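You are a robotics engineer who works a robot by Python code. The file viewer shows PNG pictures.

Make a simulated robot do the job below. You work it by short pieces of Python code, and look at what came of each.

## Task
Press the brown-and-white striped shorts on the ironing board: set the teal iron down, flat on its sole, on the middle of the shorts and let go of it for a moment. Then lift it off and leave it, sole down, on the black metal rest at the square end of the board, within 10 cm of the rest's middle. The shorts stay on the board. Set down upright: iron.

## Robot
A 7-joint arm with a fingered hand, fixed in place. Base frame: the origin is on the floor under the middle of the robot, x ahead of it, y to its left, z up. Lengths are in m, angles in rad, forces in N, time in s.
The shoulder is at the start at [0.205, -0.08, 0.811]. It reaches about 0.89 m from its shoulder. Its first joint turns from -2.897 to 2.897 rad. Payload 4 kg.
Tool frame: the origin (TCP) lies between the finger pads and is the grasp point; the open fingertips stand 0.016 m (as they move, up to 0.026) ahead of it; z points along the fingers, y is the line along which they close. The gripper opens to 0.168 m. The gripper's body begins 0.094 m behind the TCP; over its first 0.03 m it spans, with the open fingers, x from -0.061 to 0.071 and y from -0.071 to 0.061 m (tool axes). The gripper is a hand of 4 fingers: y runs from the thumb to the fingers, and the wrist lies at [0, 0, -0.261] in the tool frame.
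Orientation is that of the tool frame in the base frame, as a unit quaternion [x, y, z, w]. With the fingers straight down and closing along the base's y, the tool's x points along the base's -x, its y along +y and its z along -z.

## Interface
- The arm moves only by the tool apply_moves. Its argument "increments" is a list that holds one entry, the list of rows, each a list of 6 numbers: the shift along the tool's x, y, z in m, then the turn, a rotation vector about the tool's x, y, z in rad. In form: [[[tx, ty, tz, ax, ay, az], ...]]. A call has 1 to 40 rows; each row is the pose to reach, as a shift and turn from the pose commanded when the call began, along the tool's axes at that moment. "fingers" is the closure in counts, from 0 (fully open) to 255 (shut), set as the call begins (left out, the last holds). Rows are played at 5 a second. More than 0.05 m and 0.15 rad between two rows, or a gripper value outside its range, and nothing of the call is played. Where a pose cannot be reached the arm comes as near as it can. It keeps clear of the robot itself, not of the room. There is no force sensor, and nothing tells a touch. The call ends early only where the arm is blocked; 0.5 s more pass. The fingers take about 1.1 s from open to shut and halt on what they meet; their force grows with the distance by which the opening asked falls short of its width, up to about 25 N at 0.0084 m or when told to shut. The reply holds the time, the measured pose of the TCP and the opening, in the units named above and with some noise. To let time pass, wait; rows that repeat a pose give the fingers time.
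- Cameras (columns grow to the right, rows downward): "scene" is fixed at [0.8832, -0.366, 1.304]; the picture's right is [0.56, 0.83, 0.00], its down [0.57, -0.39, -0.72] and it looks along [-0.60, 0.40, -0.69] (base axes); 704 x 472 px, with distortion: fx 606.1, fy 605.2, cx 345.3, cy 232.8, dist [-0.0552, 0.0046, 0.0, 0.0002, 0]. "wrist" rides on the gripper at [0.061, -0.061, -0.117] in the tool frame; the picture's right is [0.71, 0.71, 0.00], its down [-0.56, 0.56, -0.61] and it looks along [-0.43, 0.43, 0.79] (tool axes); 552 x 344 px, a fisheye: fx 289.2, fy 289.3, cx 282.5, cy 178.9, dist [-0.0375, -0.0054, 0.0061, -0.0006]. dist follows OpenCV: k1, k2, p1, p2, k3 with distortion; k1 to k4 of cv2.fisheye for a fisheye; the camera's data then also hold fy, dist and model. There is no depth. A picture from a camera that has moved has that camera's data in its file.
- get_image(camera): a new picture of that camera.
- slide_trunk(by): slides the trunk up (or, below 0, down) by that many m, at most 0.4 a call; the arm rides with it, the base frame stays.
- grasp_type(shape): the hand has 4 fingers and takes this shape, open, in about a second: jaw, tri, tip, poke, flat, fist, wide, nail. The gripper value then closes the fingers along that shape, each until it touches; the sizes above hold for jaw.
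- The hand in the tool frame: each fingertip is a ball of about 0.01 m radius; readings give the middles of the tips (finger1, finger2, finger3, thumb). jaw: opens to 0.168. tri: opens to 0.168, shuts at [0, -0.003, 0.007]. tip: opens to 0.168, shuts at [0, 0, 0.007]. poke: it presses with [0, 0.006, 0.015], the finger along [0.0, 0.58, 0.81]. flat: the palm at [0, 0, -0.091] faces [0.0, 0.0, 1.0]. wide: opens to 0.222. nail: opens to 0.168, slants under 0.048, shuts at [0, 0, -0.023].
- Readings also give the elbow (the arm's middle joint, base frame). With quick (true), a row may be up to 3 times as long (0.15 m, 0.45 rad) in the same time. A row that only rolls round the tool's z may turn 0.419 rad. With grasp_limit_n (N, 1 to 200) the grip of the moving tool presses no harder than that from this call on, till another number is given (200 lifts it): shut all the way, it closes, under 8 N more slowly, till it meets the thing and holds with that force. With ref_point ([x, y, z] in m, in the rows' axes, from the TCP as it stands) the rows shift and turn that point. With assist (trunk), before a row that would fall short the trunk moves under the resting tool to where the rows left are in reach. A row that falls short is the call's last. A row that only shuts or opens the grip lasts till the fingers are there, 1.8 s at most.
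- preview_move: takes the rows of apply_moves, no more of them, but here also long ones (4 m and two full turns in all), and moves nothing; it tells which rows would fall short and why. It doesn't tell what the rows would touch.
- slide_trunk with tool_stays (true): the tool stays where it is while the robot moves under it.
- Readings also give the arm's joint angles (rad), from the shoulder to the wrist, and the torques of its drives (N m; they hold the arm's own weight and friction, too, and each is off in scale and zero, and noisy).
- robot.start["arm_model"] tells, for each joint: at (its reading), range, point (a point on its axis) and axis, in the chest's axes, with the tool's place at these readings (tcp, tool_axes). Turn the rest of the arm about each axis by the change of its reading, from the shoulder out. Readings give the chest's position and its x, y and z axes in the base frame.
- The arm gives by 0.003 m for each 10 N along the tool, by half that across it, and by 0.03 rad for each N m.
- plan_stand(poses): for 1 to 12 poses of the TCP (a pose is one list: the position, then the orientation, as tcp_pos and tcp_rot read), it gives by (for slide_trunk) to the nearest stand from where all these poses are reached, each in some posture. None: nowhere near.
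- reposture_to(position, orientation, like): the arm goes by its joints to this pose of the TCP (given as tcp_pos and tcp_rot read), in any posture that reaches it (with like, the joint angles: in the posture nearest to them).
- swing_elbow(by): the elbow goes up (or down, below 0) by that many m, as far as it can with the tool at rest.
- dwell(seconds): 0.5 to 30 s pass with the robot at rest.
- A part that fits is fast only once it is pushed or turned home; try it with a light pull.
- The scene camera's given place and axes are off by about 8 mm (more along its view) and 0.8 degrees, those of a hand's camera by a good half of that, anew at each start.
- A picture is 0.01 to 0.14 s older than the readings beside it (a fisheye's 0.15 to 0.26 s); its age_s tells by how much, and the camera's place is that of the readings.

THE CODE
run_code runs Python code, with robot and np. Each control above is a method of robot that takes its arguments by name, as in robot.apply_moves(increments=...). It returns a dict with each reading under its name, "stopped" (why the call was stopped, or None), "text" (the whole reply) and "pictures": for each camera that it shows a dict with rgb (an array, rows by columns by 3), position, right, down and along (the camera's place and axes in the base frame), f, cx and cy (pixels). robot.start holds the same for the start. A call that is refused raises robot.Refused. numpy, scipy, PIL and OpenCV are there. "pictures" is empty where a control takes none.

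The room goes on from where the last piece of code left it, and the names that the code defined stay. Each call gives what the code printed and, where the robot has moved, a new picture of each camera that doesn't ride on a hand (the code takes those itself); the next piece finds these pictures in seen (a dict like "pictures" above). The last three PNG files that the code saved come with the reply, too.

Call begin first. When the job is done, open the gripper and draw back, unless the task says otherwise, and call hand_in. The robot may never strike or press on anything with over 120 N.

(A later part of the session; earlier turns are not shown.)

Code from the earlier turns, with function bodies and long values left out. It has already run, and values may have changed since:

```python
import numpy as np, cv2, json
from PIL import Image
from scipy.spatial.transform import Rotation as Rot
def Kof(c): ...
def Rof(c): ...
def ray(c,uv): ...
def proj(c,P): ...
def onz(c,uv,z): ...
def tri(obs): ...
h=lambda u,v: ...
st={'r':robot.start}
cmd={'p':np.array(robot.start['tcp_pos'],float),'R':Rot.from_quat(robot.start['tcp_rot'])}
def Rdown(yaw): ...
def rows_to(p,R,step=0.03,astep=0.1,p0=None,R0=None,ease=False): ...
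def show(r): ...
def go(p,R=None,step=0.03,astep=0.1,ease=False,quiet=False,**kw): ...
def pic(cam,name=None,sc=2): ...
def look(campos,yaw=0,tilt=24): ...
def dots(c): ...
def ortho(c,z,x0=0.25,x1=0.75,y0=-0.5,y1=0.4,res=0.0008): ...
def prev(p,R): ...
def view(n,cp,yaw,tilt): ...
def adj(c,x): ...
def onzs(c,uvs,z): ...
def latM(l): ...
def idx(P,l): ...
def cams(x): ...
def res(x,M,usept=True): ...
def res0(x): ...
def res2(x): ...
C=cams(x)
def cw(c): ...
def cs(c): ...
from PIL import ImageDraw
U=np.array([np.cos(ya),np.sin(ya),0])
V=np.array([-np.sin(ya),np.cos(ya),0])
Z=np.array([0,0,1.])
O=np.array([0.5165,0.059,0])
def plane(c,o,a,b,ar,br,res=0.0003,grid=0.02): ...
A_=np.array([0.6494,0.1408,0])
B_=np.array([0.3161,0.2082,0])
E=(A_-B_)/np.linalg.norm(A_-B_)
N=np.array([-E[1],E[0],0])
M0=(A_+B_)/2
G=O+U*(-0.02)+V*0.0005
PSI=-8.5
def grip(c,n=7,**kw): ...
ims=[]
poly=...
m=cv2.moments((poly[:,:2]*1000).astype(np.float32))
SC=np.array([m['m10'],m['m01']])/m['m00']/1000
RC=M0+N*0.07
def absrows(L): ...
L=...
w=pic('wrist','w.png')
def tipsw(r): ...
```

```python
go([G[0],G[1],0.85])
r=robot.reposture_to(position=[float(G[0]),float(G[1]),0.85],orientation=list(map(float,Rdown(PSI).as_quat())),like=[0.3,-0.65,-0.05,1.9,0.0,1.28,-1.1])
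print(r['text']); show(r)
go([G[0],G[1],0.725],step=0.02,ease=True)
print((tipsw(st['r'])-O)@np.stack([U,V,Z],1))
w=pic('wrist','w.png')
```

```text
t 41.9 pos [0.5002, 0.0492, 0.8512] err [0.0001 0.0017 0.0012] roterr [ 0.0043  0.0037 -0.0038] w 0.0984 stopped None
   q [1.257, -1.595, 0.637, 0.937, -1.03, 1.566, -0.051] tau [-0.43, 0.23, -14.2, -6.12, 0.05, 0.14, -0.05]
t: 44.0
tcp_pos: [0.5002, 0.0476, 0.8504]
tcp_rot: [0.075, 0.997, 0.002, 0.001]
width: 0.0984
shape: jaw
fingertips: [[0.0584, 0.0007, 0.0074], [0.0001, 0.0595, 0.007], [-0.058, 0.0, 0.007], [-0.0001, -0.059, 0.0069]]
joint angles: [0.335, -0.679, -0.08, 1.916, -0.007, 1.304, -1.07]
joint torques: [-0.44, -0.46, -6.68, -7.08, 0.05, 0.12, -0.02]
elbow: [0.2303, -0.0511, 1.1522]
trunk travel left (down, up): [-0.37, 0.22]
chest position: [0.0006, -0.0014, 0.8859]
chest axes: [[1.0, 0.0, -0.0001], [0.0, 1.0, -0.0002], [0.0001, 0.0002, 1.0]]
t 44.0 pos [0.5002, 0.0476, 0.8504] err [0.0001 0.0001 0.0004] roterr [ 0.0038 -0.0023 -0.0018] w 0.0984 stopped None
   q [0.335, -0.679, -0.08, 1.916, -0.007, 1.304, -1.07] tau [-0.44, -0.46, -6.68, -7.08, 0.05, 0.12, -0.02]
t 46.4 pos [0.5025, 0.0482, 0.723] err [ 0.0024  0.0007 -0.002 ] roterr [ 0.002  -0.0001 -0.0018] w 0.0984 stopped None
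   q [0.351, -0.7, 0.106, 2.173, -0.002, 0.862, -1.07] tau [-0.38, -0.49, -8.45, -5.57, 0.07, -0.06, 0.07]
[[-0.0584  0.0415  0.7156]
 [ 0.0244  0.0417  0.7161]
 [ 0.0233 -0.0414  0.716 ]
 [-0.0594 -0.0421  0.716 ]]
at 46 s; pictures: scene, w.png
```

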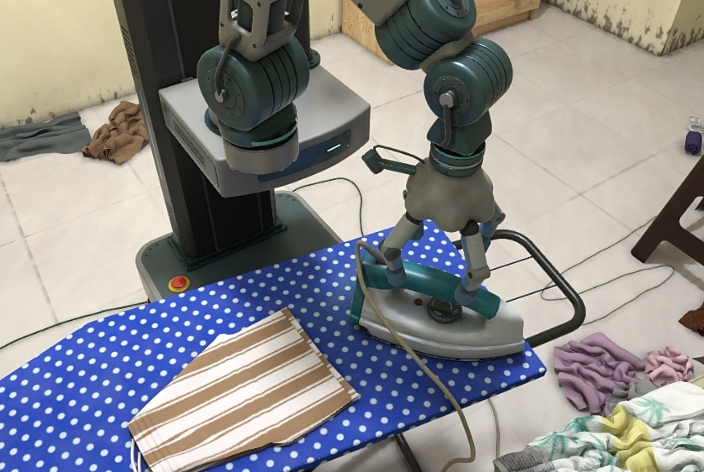

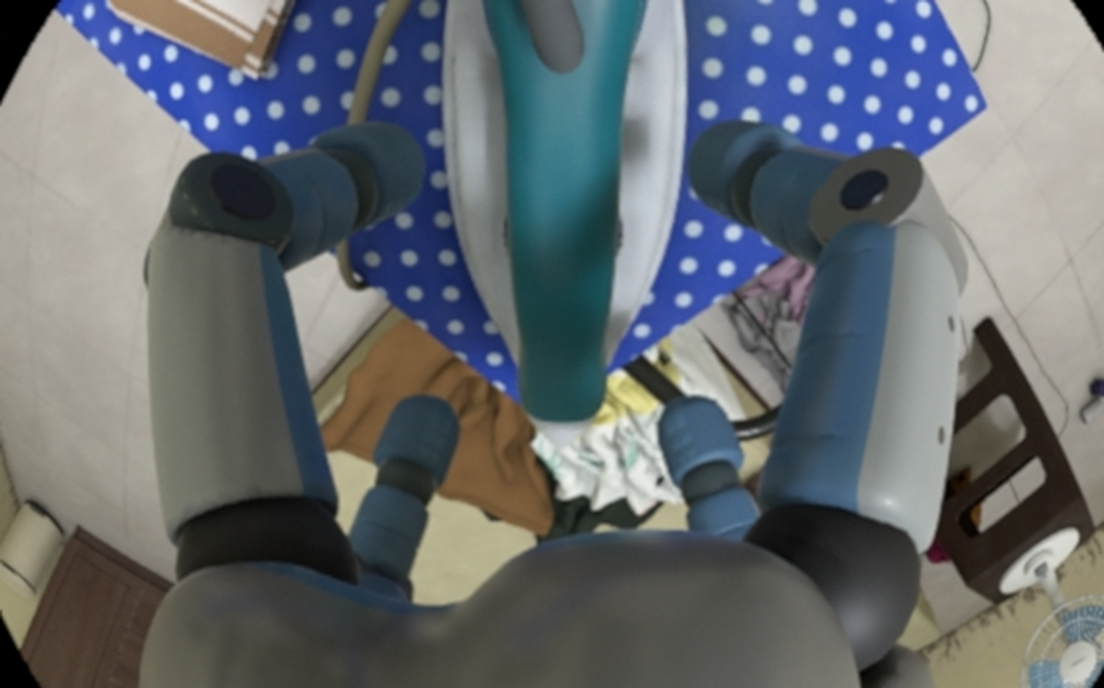

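```python
G2=G+V*0.002-U*0.003
go([G2[0],G2[1],0.673],step=0.012,ease=True)
print((tipsw(st['r'])-O)@np.stack([U,V,Z],1))
w=pic('wrist','w.png'); sc=pic('scene')
def crop(c,box,name,f=4):
    im=Image.fromarray(c['rgb']).crop(box); im=im.resize((int(im.width*f),int(im.height*f)),Image.LANCZOS)
    if name: im.save(name)
    return np.array(im)
crop(sc,(330,200,560,380),'a.png',5); print(proj(cs(sc),tipsw(st['r'])))
print((proj(cs(sc),tipsw(st['r']))-[330,200]+.5)*5)
```

```text
t 48.3 pos [0.4941, 0.0463, 0.6718] err [-0.0024 -0.001  -0.0012] roterr [ 0.002  -0.0001 -0.0018] w 0.0984 stopped None
   q [0.351, -0.707, 0.22, 2.251, 0.0, 0.67, -1.063] tau [-0.22, -0.34, -9.07, -4.82, -0.01, -0.07, 0.01]
[[-0.0663  0.045   0.6644]
 [ 0.0165  0.0452  0.6649]
 [ 0.0154 -0.038   0.6648]
 [-0.0673 -0.0386  0.6648]]
[[408.8224 256.5283]
 [465.5708 270.8376]
 [451.8173 314.5748]
 [391.5278 298.313 ]]
[[396.6119 285.1416]
 [680.354  356.6878]
 [611.5865 575.3739]
 [310.1391 494.0648]]
at 48 s; pictures: scene, w.png, a.png
```

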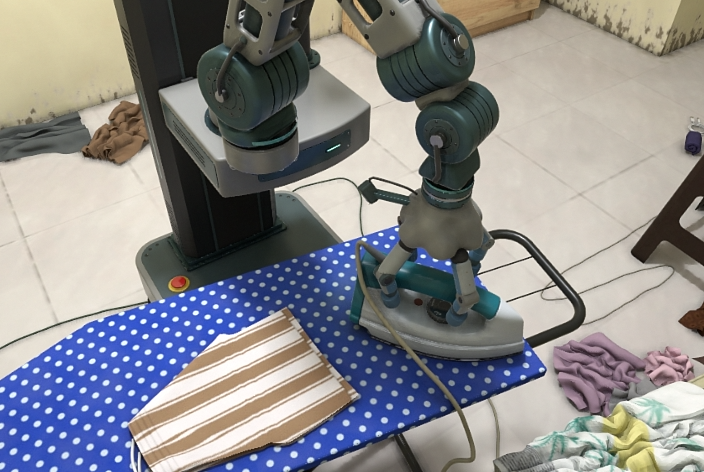

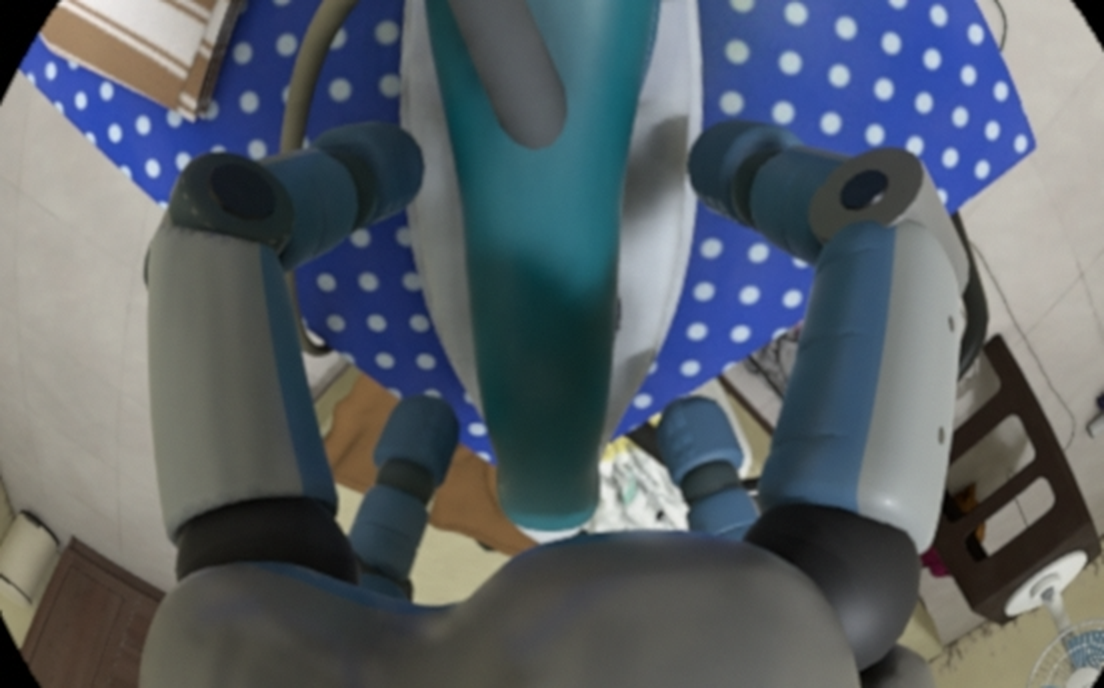

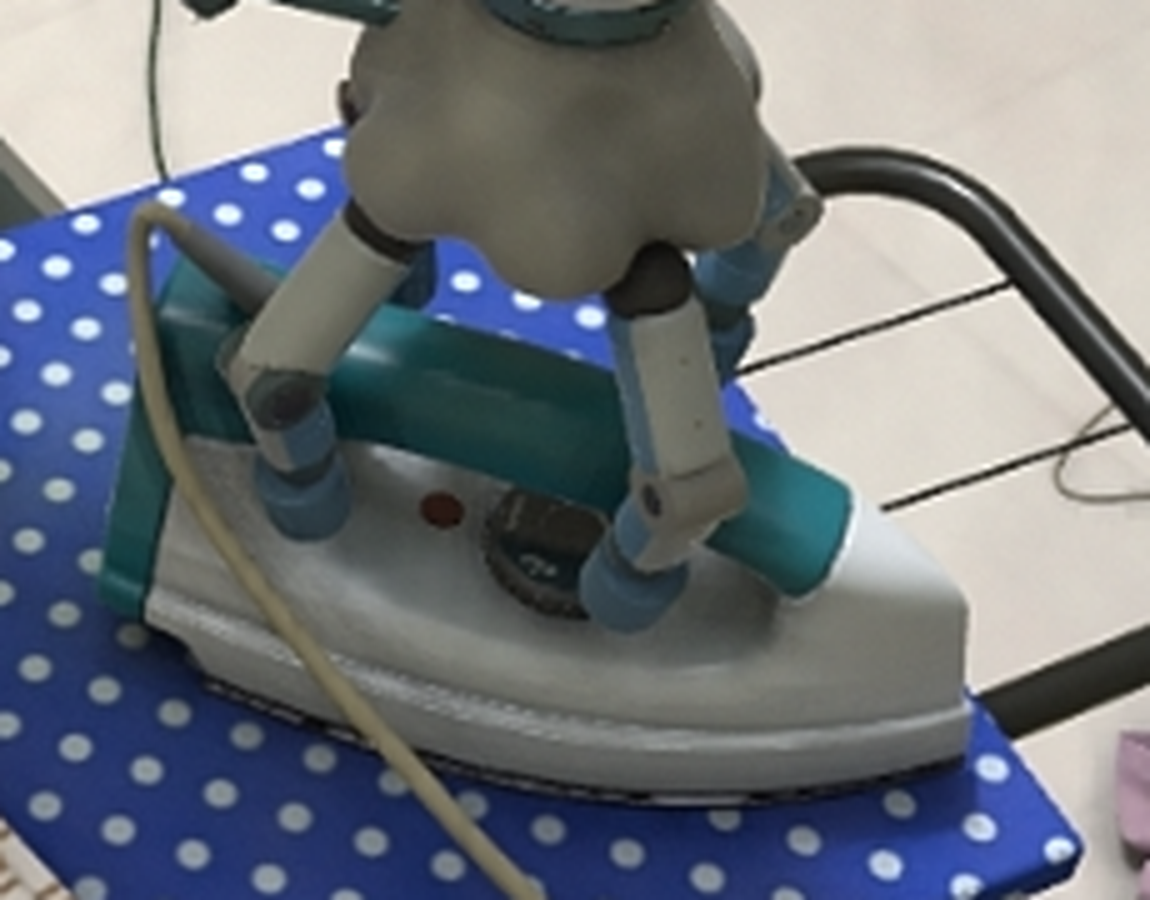

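```python
UVZ=np.stack([U,V,Z],1)
for uv in [(205,685),(450,775),(700,803),(880,783),(965,765)]:
    print((onz(cs(sc),(330+uv[0]/5-.5,200+uv[1]/5-.5),0.580)-O)@UVZ)
p=cmd['p']-V*0.002+U*0.003
go(p,step=0.002)
print((tipsw(st['r'])-O)@UVZ)
for c in [150,170,185]:
    r=grip(c,4)
show(r)
w=pic('wrist','w.png'); sc=pic('scene'); _=crop(sc,(330,200,560,380),'a.png',5)
```

```text
[-0.0905 -0.0483  0.58  ]
[-0.016  -0.0542  0.58  ]
[ 0.0525 -0.0395  0.58  ]
[ 0.0993 -0.0156  0.58  ]
[ 0.1212 -0.0013  0.58  ]
t 49.2 pos [0.5002, 0.0456, 0.6733] err [ 0.0001 -0.0019  0.0003] roterr [ 0.0038 -0.0023 -0.0018] w 0.0984 stopped None
   q [0.351, -0.702, 0.227, 2.236, -0.002, 0.675, -1.07] tau [-0.34, -0.14, -8.58, -4.9, 0.1, -0.07, -0.01]
[[-0.0618  0.0408  0.6658]
 [ 0.021   0.041   0.6665]
 [ 0.0199 -0.0422  0.6664]
 [-0.0628 -0.0428  0.6662]]
150 t 50.7 w 0.069 [[0.0436, 0.0001, 0.0056], [-0.0002, 0.044, 0.0068], [-0.0445, 0.0001, 0.0073], [-0.0003, -0.0437, 0.0074]] None
170 t 52.1 w 0.0556 [[0.0381, 0.0003, 0.0066], [0.0, 0.0368, 0.0071], [-0.0374, 0.0001, 0.0079], [0.0005, -0.0371, 0.0071]] None
185 t 54.6 w 0.0483 [[0.0284, -0.0005, 0.005], [-0.0004, 0.0284, 0.0051], [-0.0284, 0.0, 0.0047], [0.0, -0.0298, 0.0052]] None
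t 54.6 pos [0.4996, 0.0455, 0.6715] err [-0.0005 -0.002  -0.0015] roterr [ 0.004  -0.0003 -0.0018] w 0.0483 stopped None
   q [0.353, -0.702, 0.227, 2.239, -0.002, 0.672, -1.072] tau [0.11, -0.08, -10.68, -6.58, -0.04, 0.06, 0.01]
at 55 s; pictures: scene, w.png, a.png
```

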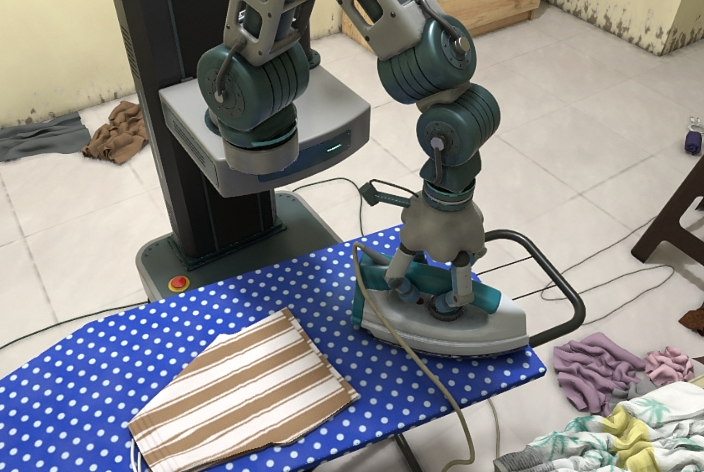

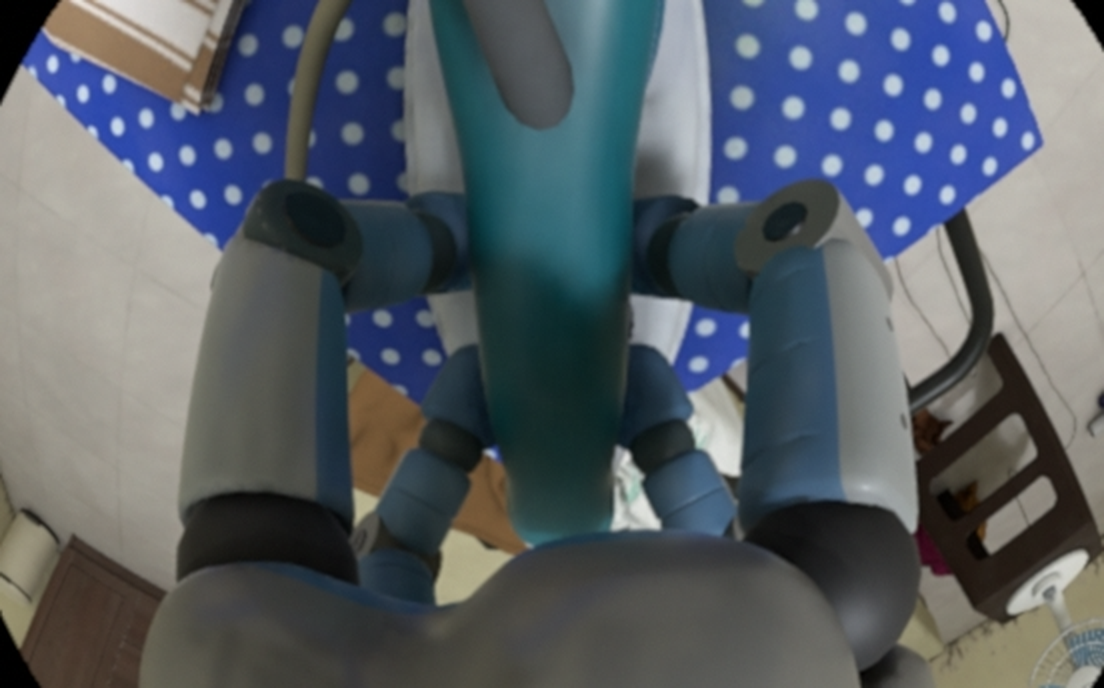

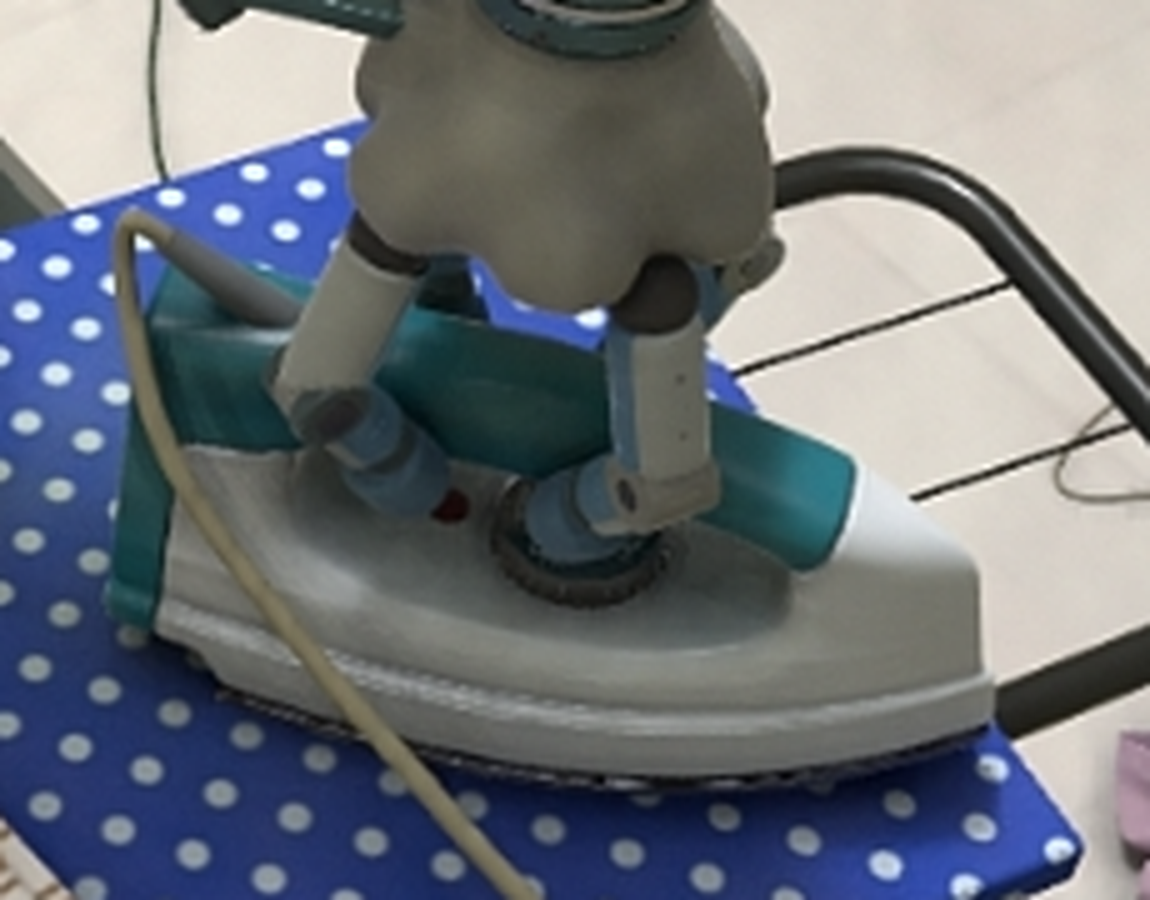

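```python
Pgrasp=cmd['p'].copy(); Rgrasp=cmd['R']
r=go(cmd['p']+Z*0.02,step=0.005,ease=True); print(r['width'],r['fingertips'])
r=robot.dwell(seconds=1.0); print(r['width'],r['fingertips'],r['tcp_pos'])
w=pic('wrist','w.png'); sc=pic('scene'); _=crop(sc,(330,200,560,380),'a.png',5)
Image.fromarray(np.vstack([plane(c,O,U,Z,(-0.17,0.15),(0.55,0.75),res=0.0004) for c in [C['s'],cs(sc)]])).save('b.png')
```

```text
t 57.4 pos [0.4998, 0.0474, 0.6928] err [-0.0003 -0.0001 -0.0002] roterr [ 0.0038 -0.0023  0.0002] w 0.0498 stopped None
   q [0.351, -0.7, 0.171, 2.22, -0.002, 0.747, -1.07] tau [0.22, 0.0, -10.49, -6.78, 0.08, 0.13, 0.02]
0.0498 [[0.0283, 0.0003, 0.0045], [0.0006, 0.0289, 0.0043], [-0.0279, 0.0002, 0.0042], [0.0, -0.0298, 0.0052]]
0.0493 [[0.0276, -0.0001, 0.0053], [0.0006, 0.0289, 0.0043], [-0.029, 0.0004, 0.0048], [0.0, -0.0298, 0.0052]] [0.4998, 0.0469, 0.6927]
at 58 s; pictures: scene, w.png, a.png, b.png
```

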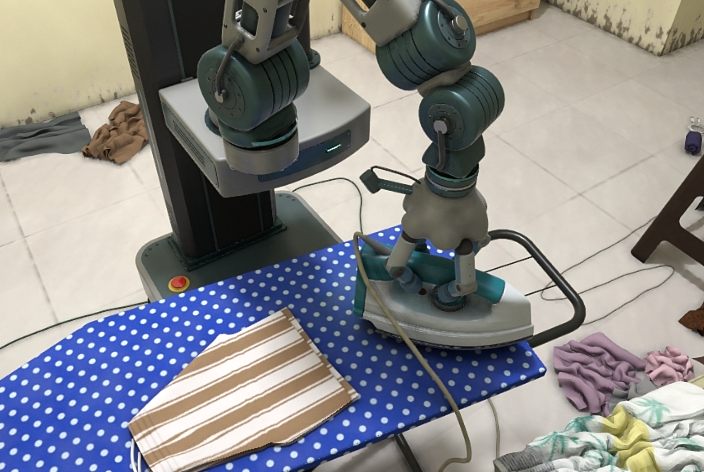

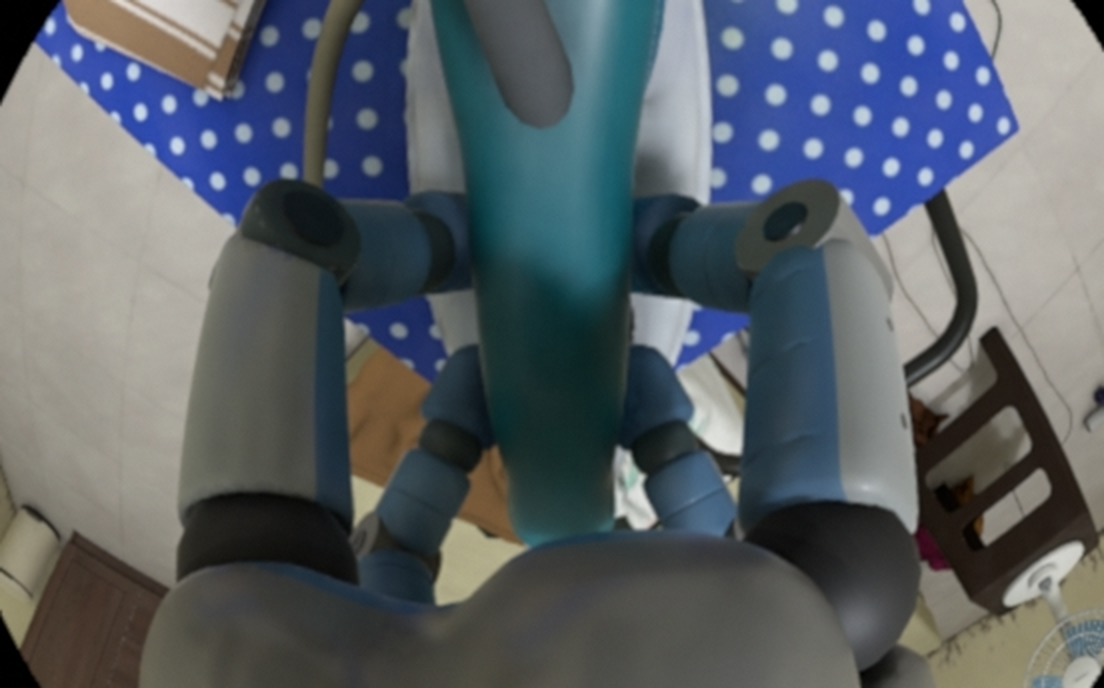

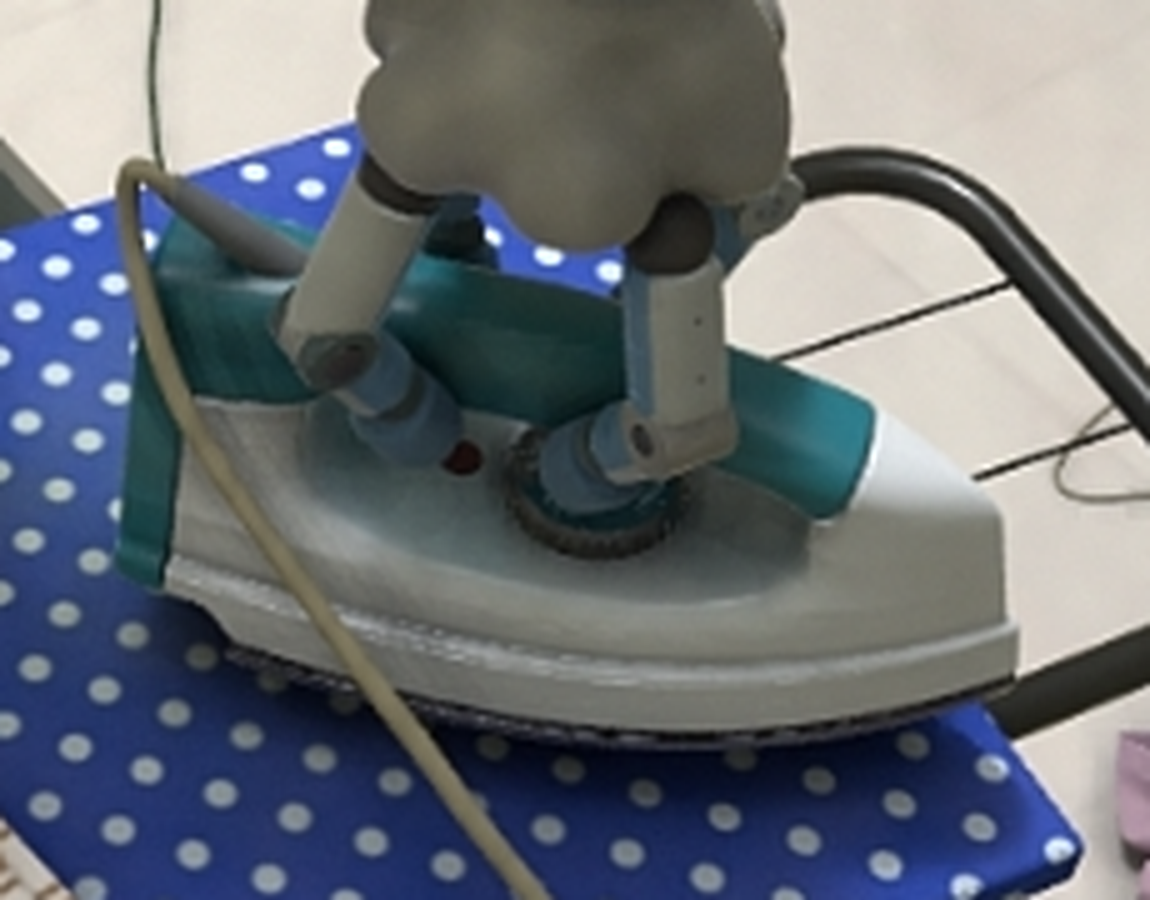

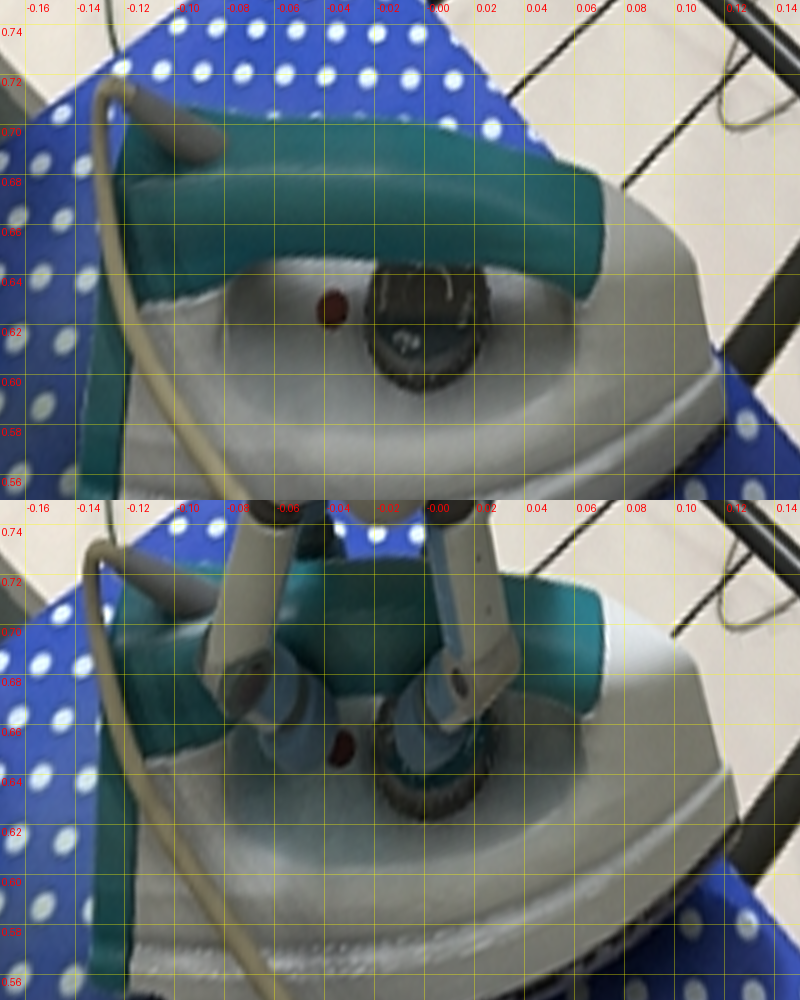

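```python
PITCH=6.4
def Riron(head,pitch):  # hand orientation for an iron heading (deg), with the hand pitched nose-down
    a=np.radians(head); v=np.array([-np.sin(a),np.cos(a),0])
    return Rot.from_rotvec(v*np.radians(pitch))*Rdown(head-45)
r=go([cmd['p'][0],cmd['p'][1],0.73],Riron(36.5,PITCH),step=0.008,astep=0.03,ease=True); print(r['width'],r['fingertips'])
w=pic('wrist','w.png'); sc=pic('scene')
dz=r['tcp_pos'][2]-0.6733+0.0075
a=plane(C['s'],O,U,Z,(-0.17,0.15),(0.53,0.75),res=0.0004); b=plane(cs(sc),O+Z*dz,U,Z,(-0.17,0.15),(0.53,0.75),res=0.0004)
Image.fromarray(np.vstack([a,b])).save('b.png')
```

```text
t 60.5 pos [0.5007, 0.047, 0.7317] err [ 0.0006 -0.0005  0.0017] roterr [ 0.0051  0.003  -0.0003] w 0.0494 stopped None
   q [0.302, -0.67, 0.164, 2.073, 0.049, 1.012, -1.096] tau [-0.31, -0.44, -11.18, -7.17, 0.09, 0.63, 0.11]
0.0494 [[0.0282, 0.0001, 0.0035], [-0.0002, 0.0277, 0.0043], [-0.028, 0.0003, 0.0051], [0.0004, -0.0289, 0.0044]]
at 61 s; pictures: scene, w.png, b.png
```

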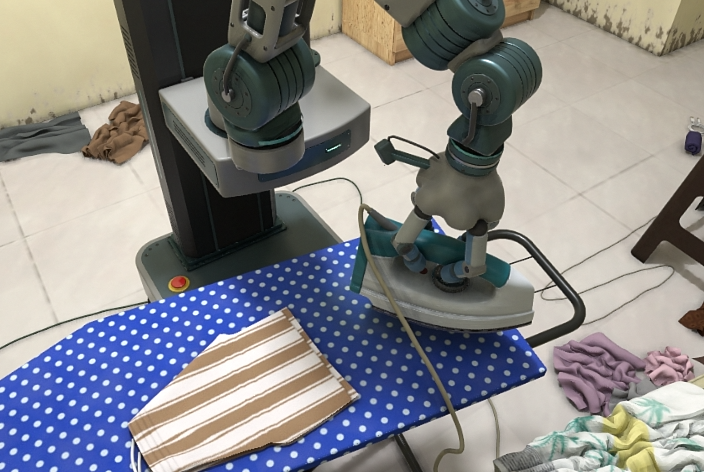

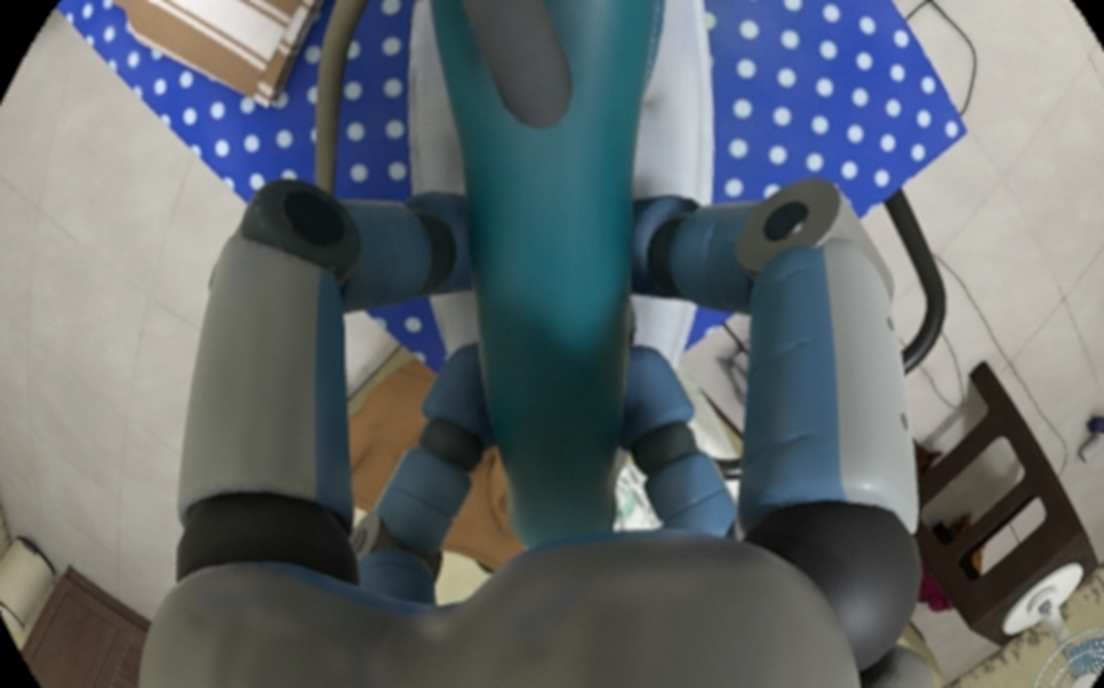

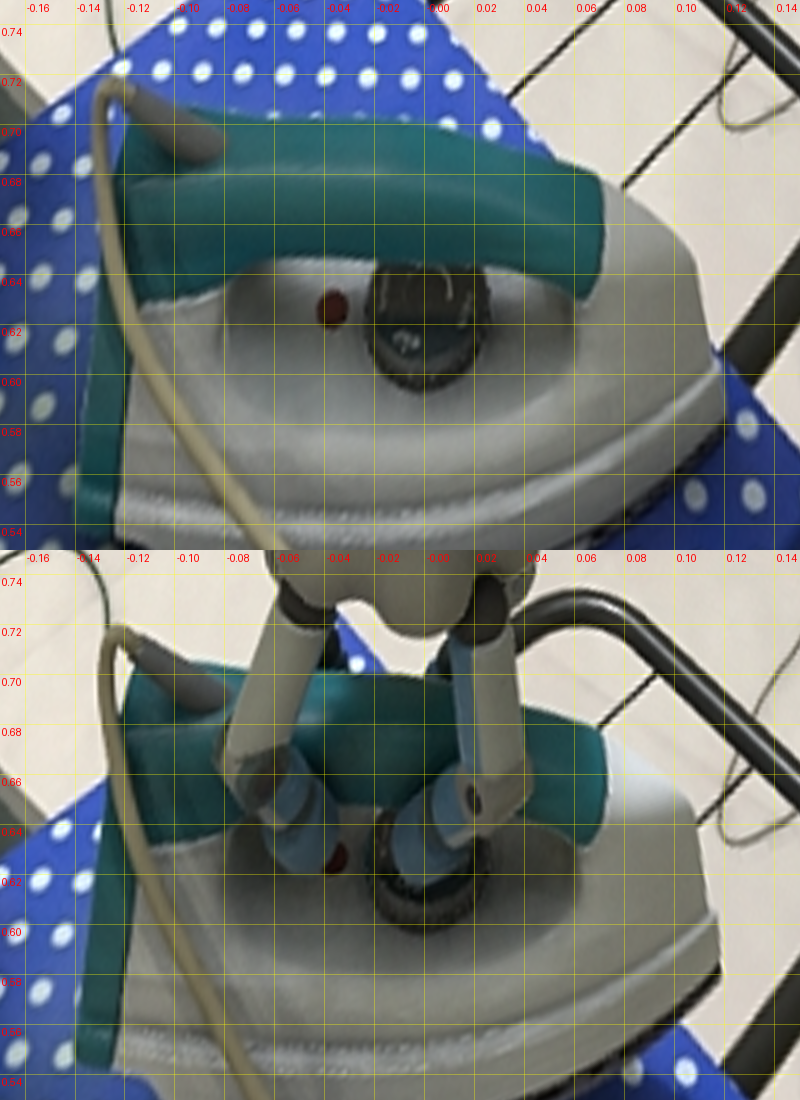

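```python
PS=np.array([0.454,-0.2475,0.73])
r=go(PS,Riron(88,PITCH),step=0.016,astep=0.05,ease=True); print(r['width'],r['fingertips'])
r=robot.dwell(seconds=0.5)
w=pic('wrist','w.png'); sc=pic('scene','s.png')
```

```text
t 66.8 pos [0.4526, -0.2481, 0.7295] err [-0.0014 -0.0006 -0.0005] roterr [-0.0051 -0.0026 -0.0016] w 0.0485 stopped None
   q [0.942, -0.709, 0.11, 2.15, 0.171, 0.85, -2.684] tau [0.01, -0.22, -10.84, -8.05, 0.6, -0.26, 0.08]
0.0485 [[0.0282, 0.0001, 0.0035], [-0.0002, 0.0277, 0.0043], [-0.028, 0.0003, 0.0051], [-0.0004, -0.03, 0.0055]]
at 68 s; pictures: scene, w.png, s.png
```

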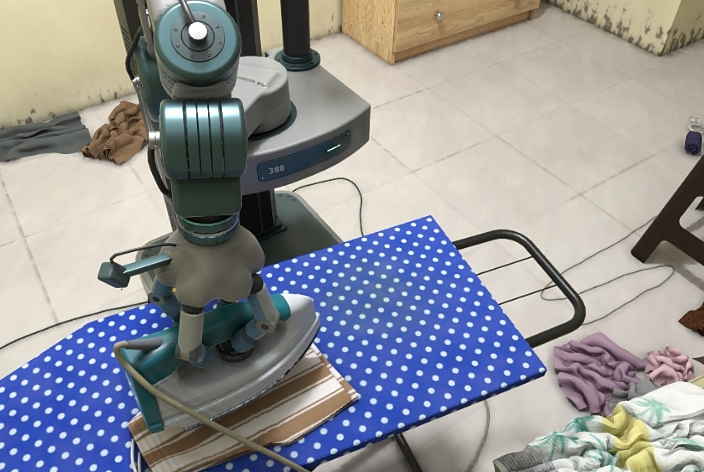

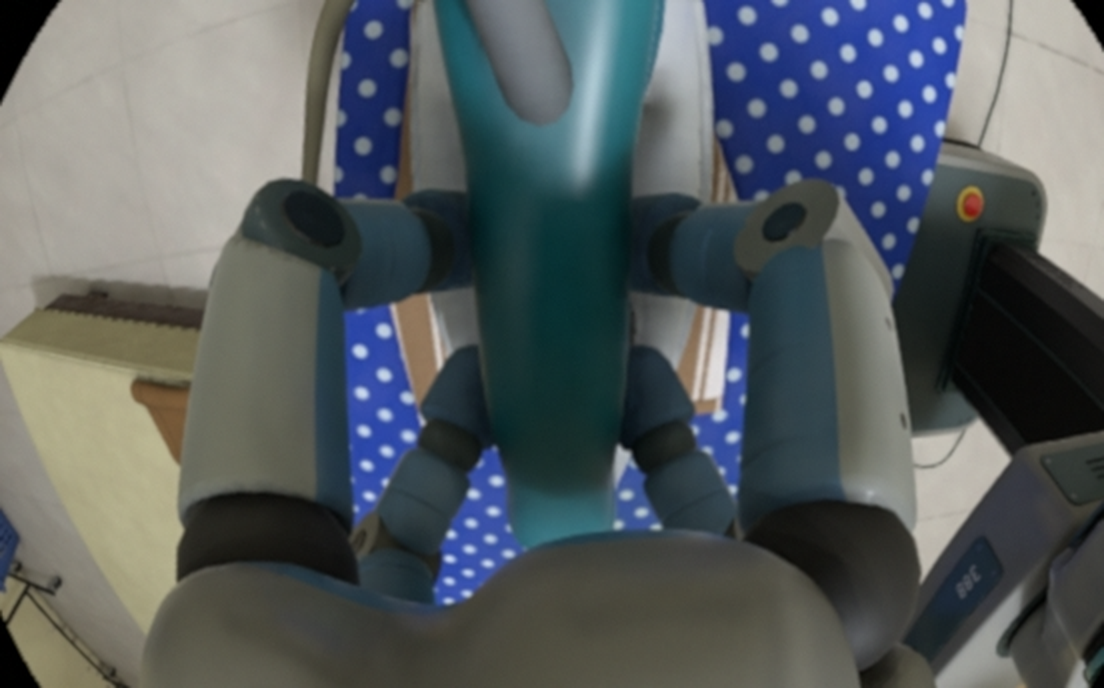

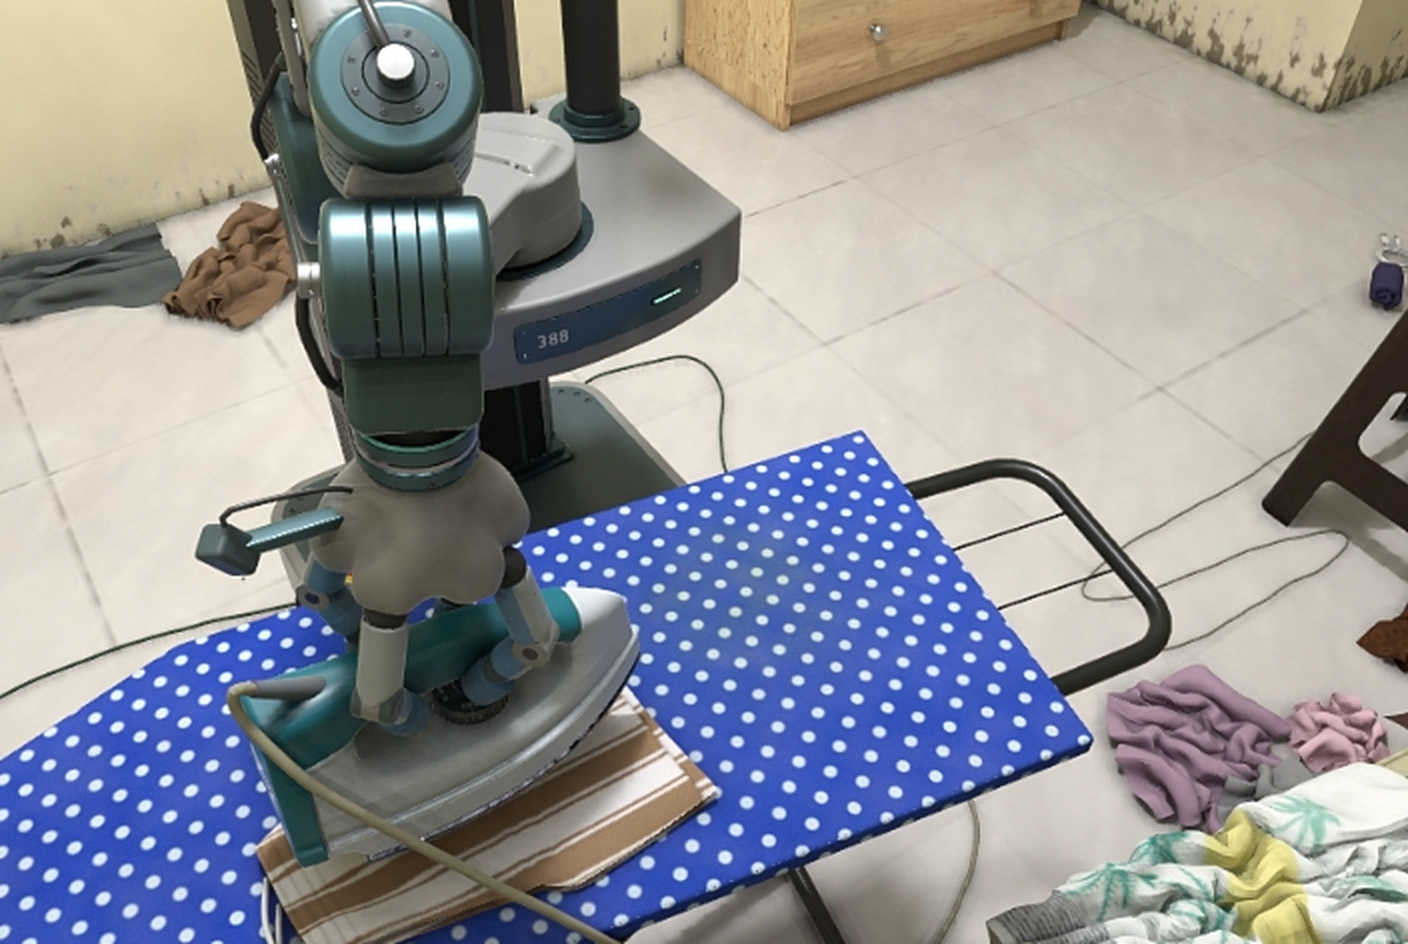

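```python
# iron points in its own frame (u,v,height above the sole)
IM={'boot':(-0.0807,0,0.1122),'nosetop':(0.107,0,0.069),'soletip':(0.1212,-0.0013,0.001),'soleheel':(-0.0905,-0.0483,0.001),'s1':(-0.016,-0.0542,0.001),'s2':(0.0525,-0.0395,0.001),'s3':(0.0993,-0.0156,0.001),'led':(-0.037,0,0.0467),'cordtop':(-0.1257,-0.007,0.140)}
def ironpts(tcp,head,u0=-0.0205,h0=0.085):
    a=np.radians(head); u=np.array([np.cos(a),np.sin(a),0]); v=np.array([-np.sin(a),np.cos(a),0])
    return np.array([np.array(tcp)+u*(p[0]-u0)+v*p[1]+Z*(p[2]-h0) for p in IM.values()])
def overlay(c,P,box,name,f=5):
    im=Image.fromarray(crop(c,box,None,f)); d=ImageDraw.Draw(im)
    for q in (proj(c,P)-box[:2]+.5)*f: d.ellipse([q[0]-4,q[1]-4,q[0]+4,q[1]+4],outline=(255,0,0),width=2)
    im.save(name)
r=go([0.455,-0.2475,0.680],step=0.008,ease=True)
sc=pic('scene'); overlay(cs(sc),ironpts(r['tcp_pos'],88),(100,270,370,472),'a.png',4.5)
```

```text
t 70.2 pos [0.4546, -0.2489, 0.6792] err [-0.0004 -0.0014 -0.0008] roterr [-0.002   0.0008  0.0001] w 0.0501 stopped None
   q [0.942, -0.7, 0.236, 2.196, 0.141, 0.681, -2.655] tau [-0.02, -0.25, -11.81, -7.19, 0.54, -0.12, 0.03]
at 70 s; pictures: scene, a.png
```

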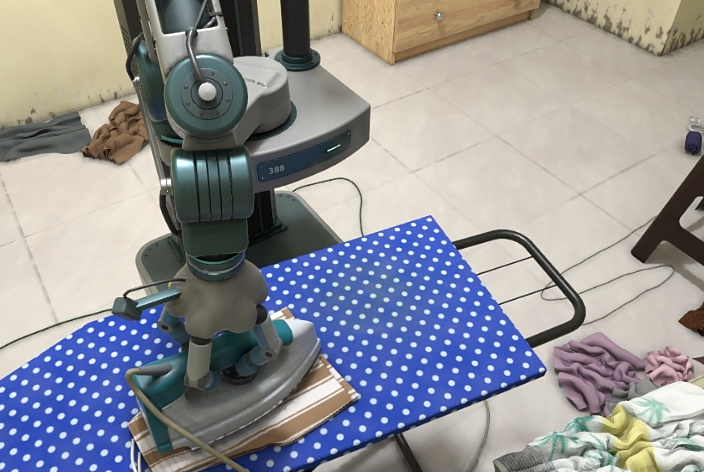

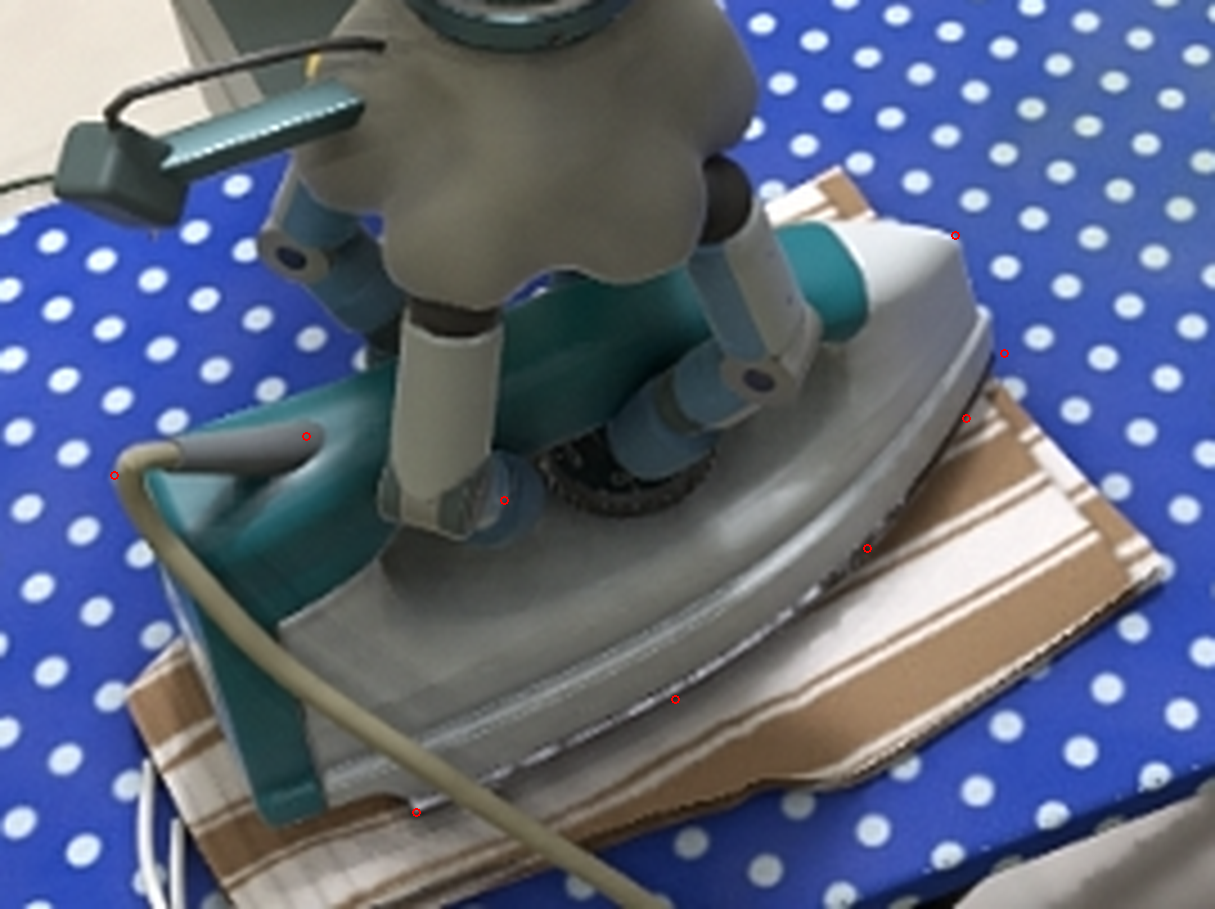

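```python
r=go([0.455,-0.2475,0.669],step=0.004)
r=go([0.455,-0.2475,0.6655],step=0.002)
print(r['width'],r['fingertips'])
r=grip(165,1); show(r)
r=grip(95,3); show(r)
r=robot.dwell(seconds=1.5); show(r)
w=pic('wrist','w.png'); sc=pic('scene'); overlay(cs(sc),ironpts([r['tcp_pos'][0],r['tcp_pos'][1],0.583+0.085],88),(100,270,370,472),'a.png',4.5)
```

```text
t 71.3 pos [0.4554, -0.2485, 0.6712] err [ 0.0004 -0.001   0.0022] roterr [-0.0039 -0.     -0.0017] w 0.0491 stopped None
   q [0.942, -0.696, 0.264, 2.203, 0.14, 0.646, -2.651] tau [-0.7, -0.52, -10.63, -5.95, 0.34, 0.03, 0.01]
t 72.2 pos [0.4543, -0.2479, 0.6672] err [-0.0007 -0.0004  0.0017] roterr [-0.0039  0.0001  0.0001] w 0.0446 stopped None
   q [0.941, -0.698, 0.272, 2.206, 0.138, 0.635, -2.646] tau [-0.52, -0.45, -9.7, -5.19, 0.12, -0.07, 0.03]
0.0446 [[0.0261, 0.001, 0.0037], [0.0, 0.0253, 0.0027], [-0.025, 0.0001, 0.0036], [0.0011, -0.026, 0.0044]]
165 t 73.3 w 0.0591 [[0.0374, 0.0004, 0.0058], [0.0003, 0.0377, 0.0062], [-0.0376, -0.0001, 0.007], [-0.0004, -0.0383, 0.0065]] None
t 73.3 pos [0.4538, -0.2479, 0.6656] err [-0.0012 -0.0004  0.0001] roterr [-0.0032 -0.0018  0.0002] w 0.0591 stopped None
   q [0.941, -0.698, 0.276, 2.208, 0.14, 0.63, -2.646] tau [-0.18, -0.25, -9.38, -5.09, 0.26, -0.09, 0.0]
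95 t 74.5 w 0.1045 [[0.0613, -0.0001, 0.0071], [0.0003, 0.0614, 0.0059], [-0.0619, -0.0004, 0.0069], [0.0004, -0.0623, 0.0071]] None
t 74.5 pos [0.4538, -0.2479, 0.6656] err [-0.0012 -0.0004  0.0001] roterr [-0.0032 -0.0018  0.0002] w 0.1045 stopped None
   q [0.941, -0.698, 0.276, 2.208, 0.14, 0.63, -2.646] tau [-0.19, -0.2, -9.48, -5.09, 0.25, -0.11, 0.0]
t 76.0 pos [0.4538, -0.2479, 0.6657] err [-0.0012 -0.0004  0.0002] roterr [-0.0032 -0.0018  0.0002] w 0.1045 stopped None
   q [0.941, -0.698, 0.276, 2.208, 0.14, 0.63, -2.646] tau [-0.24, -0.11, -9.27, -5.08, 0.26, -0.1, 0.02]
at 76 s; pictures: scene, w.png, a.png
```

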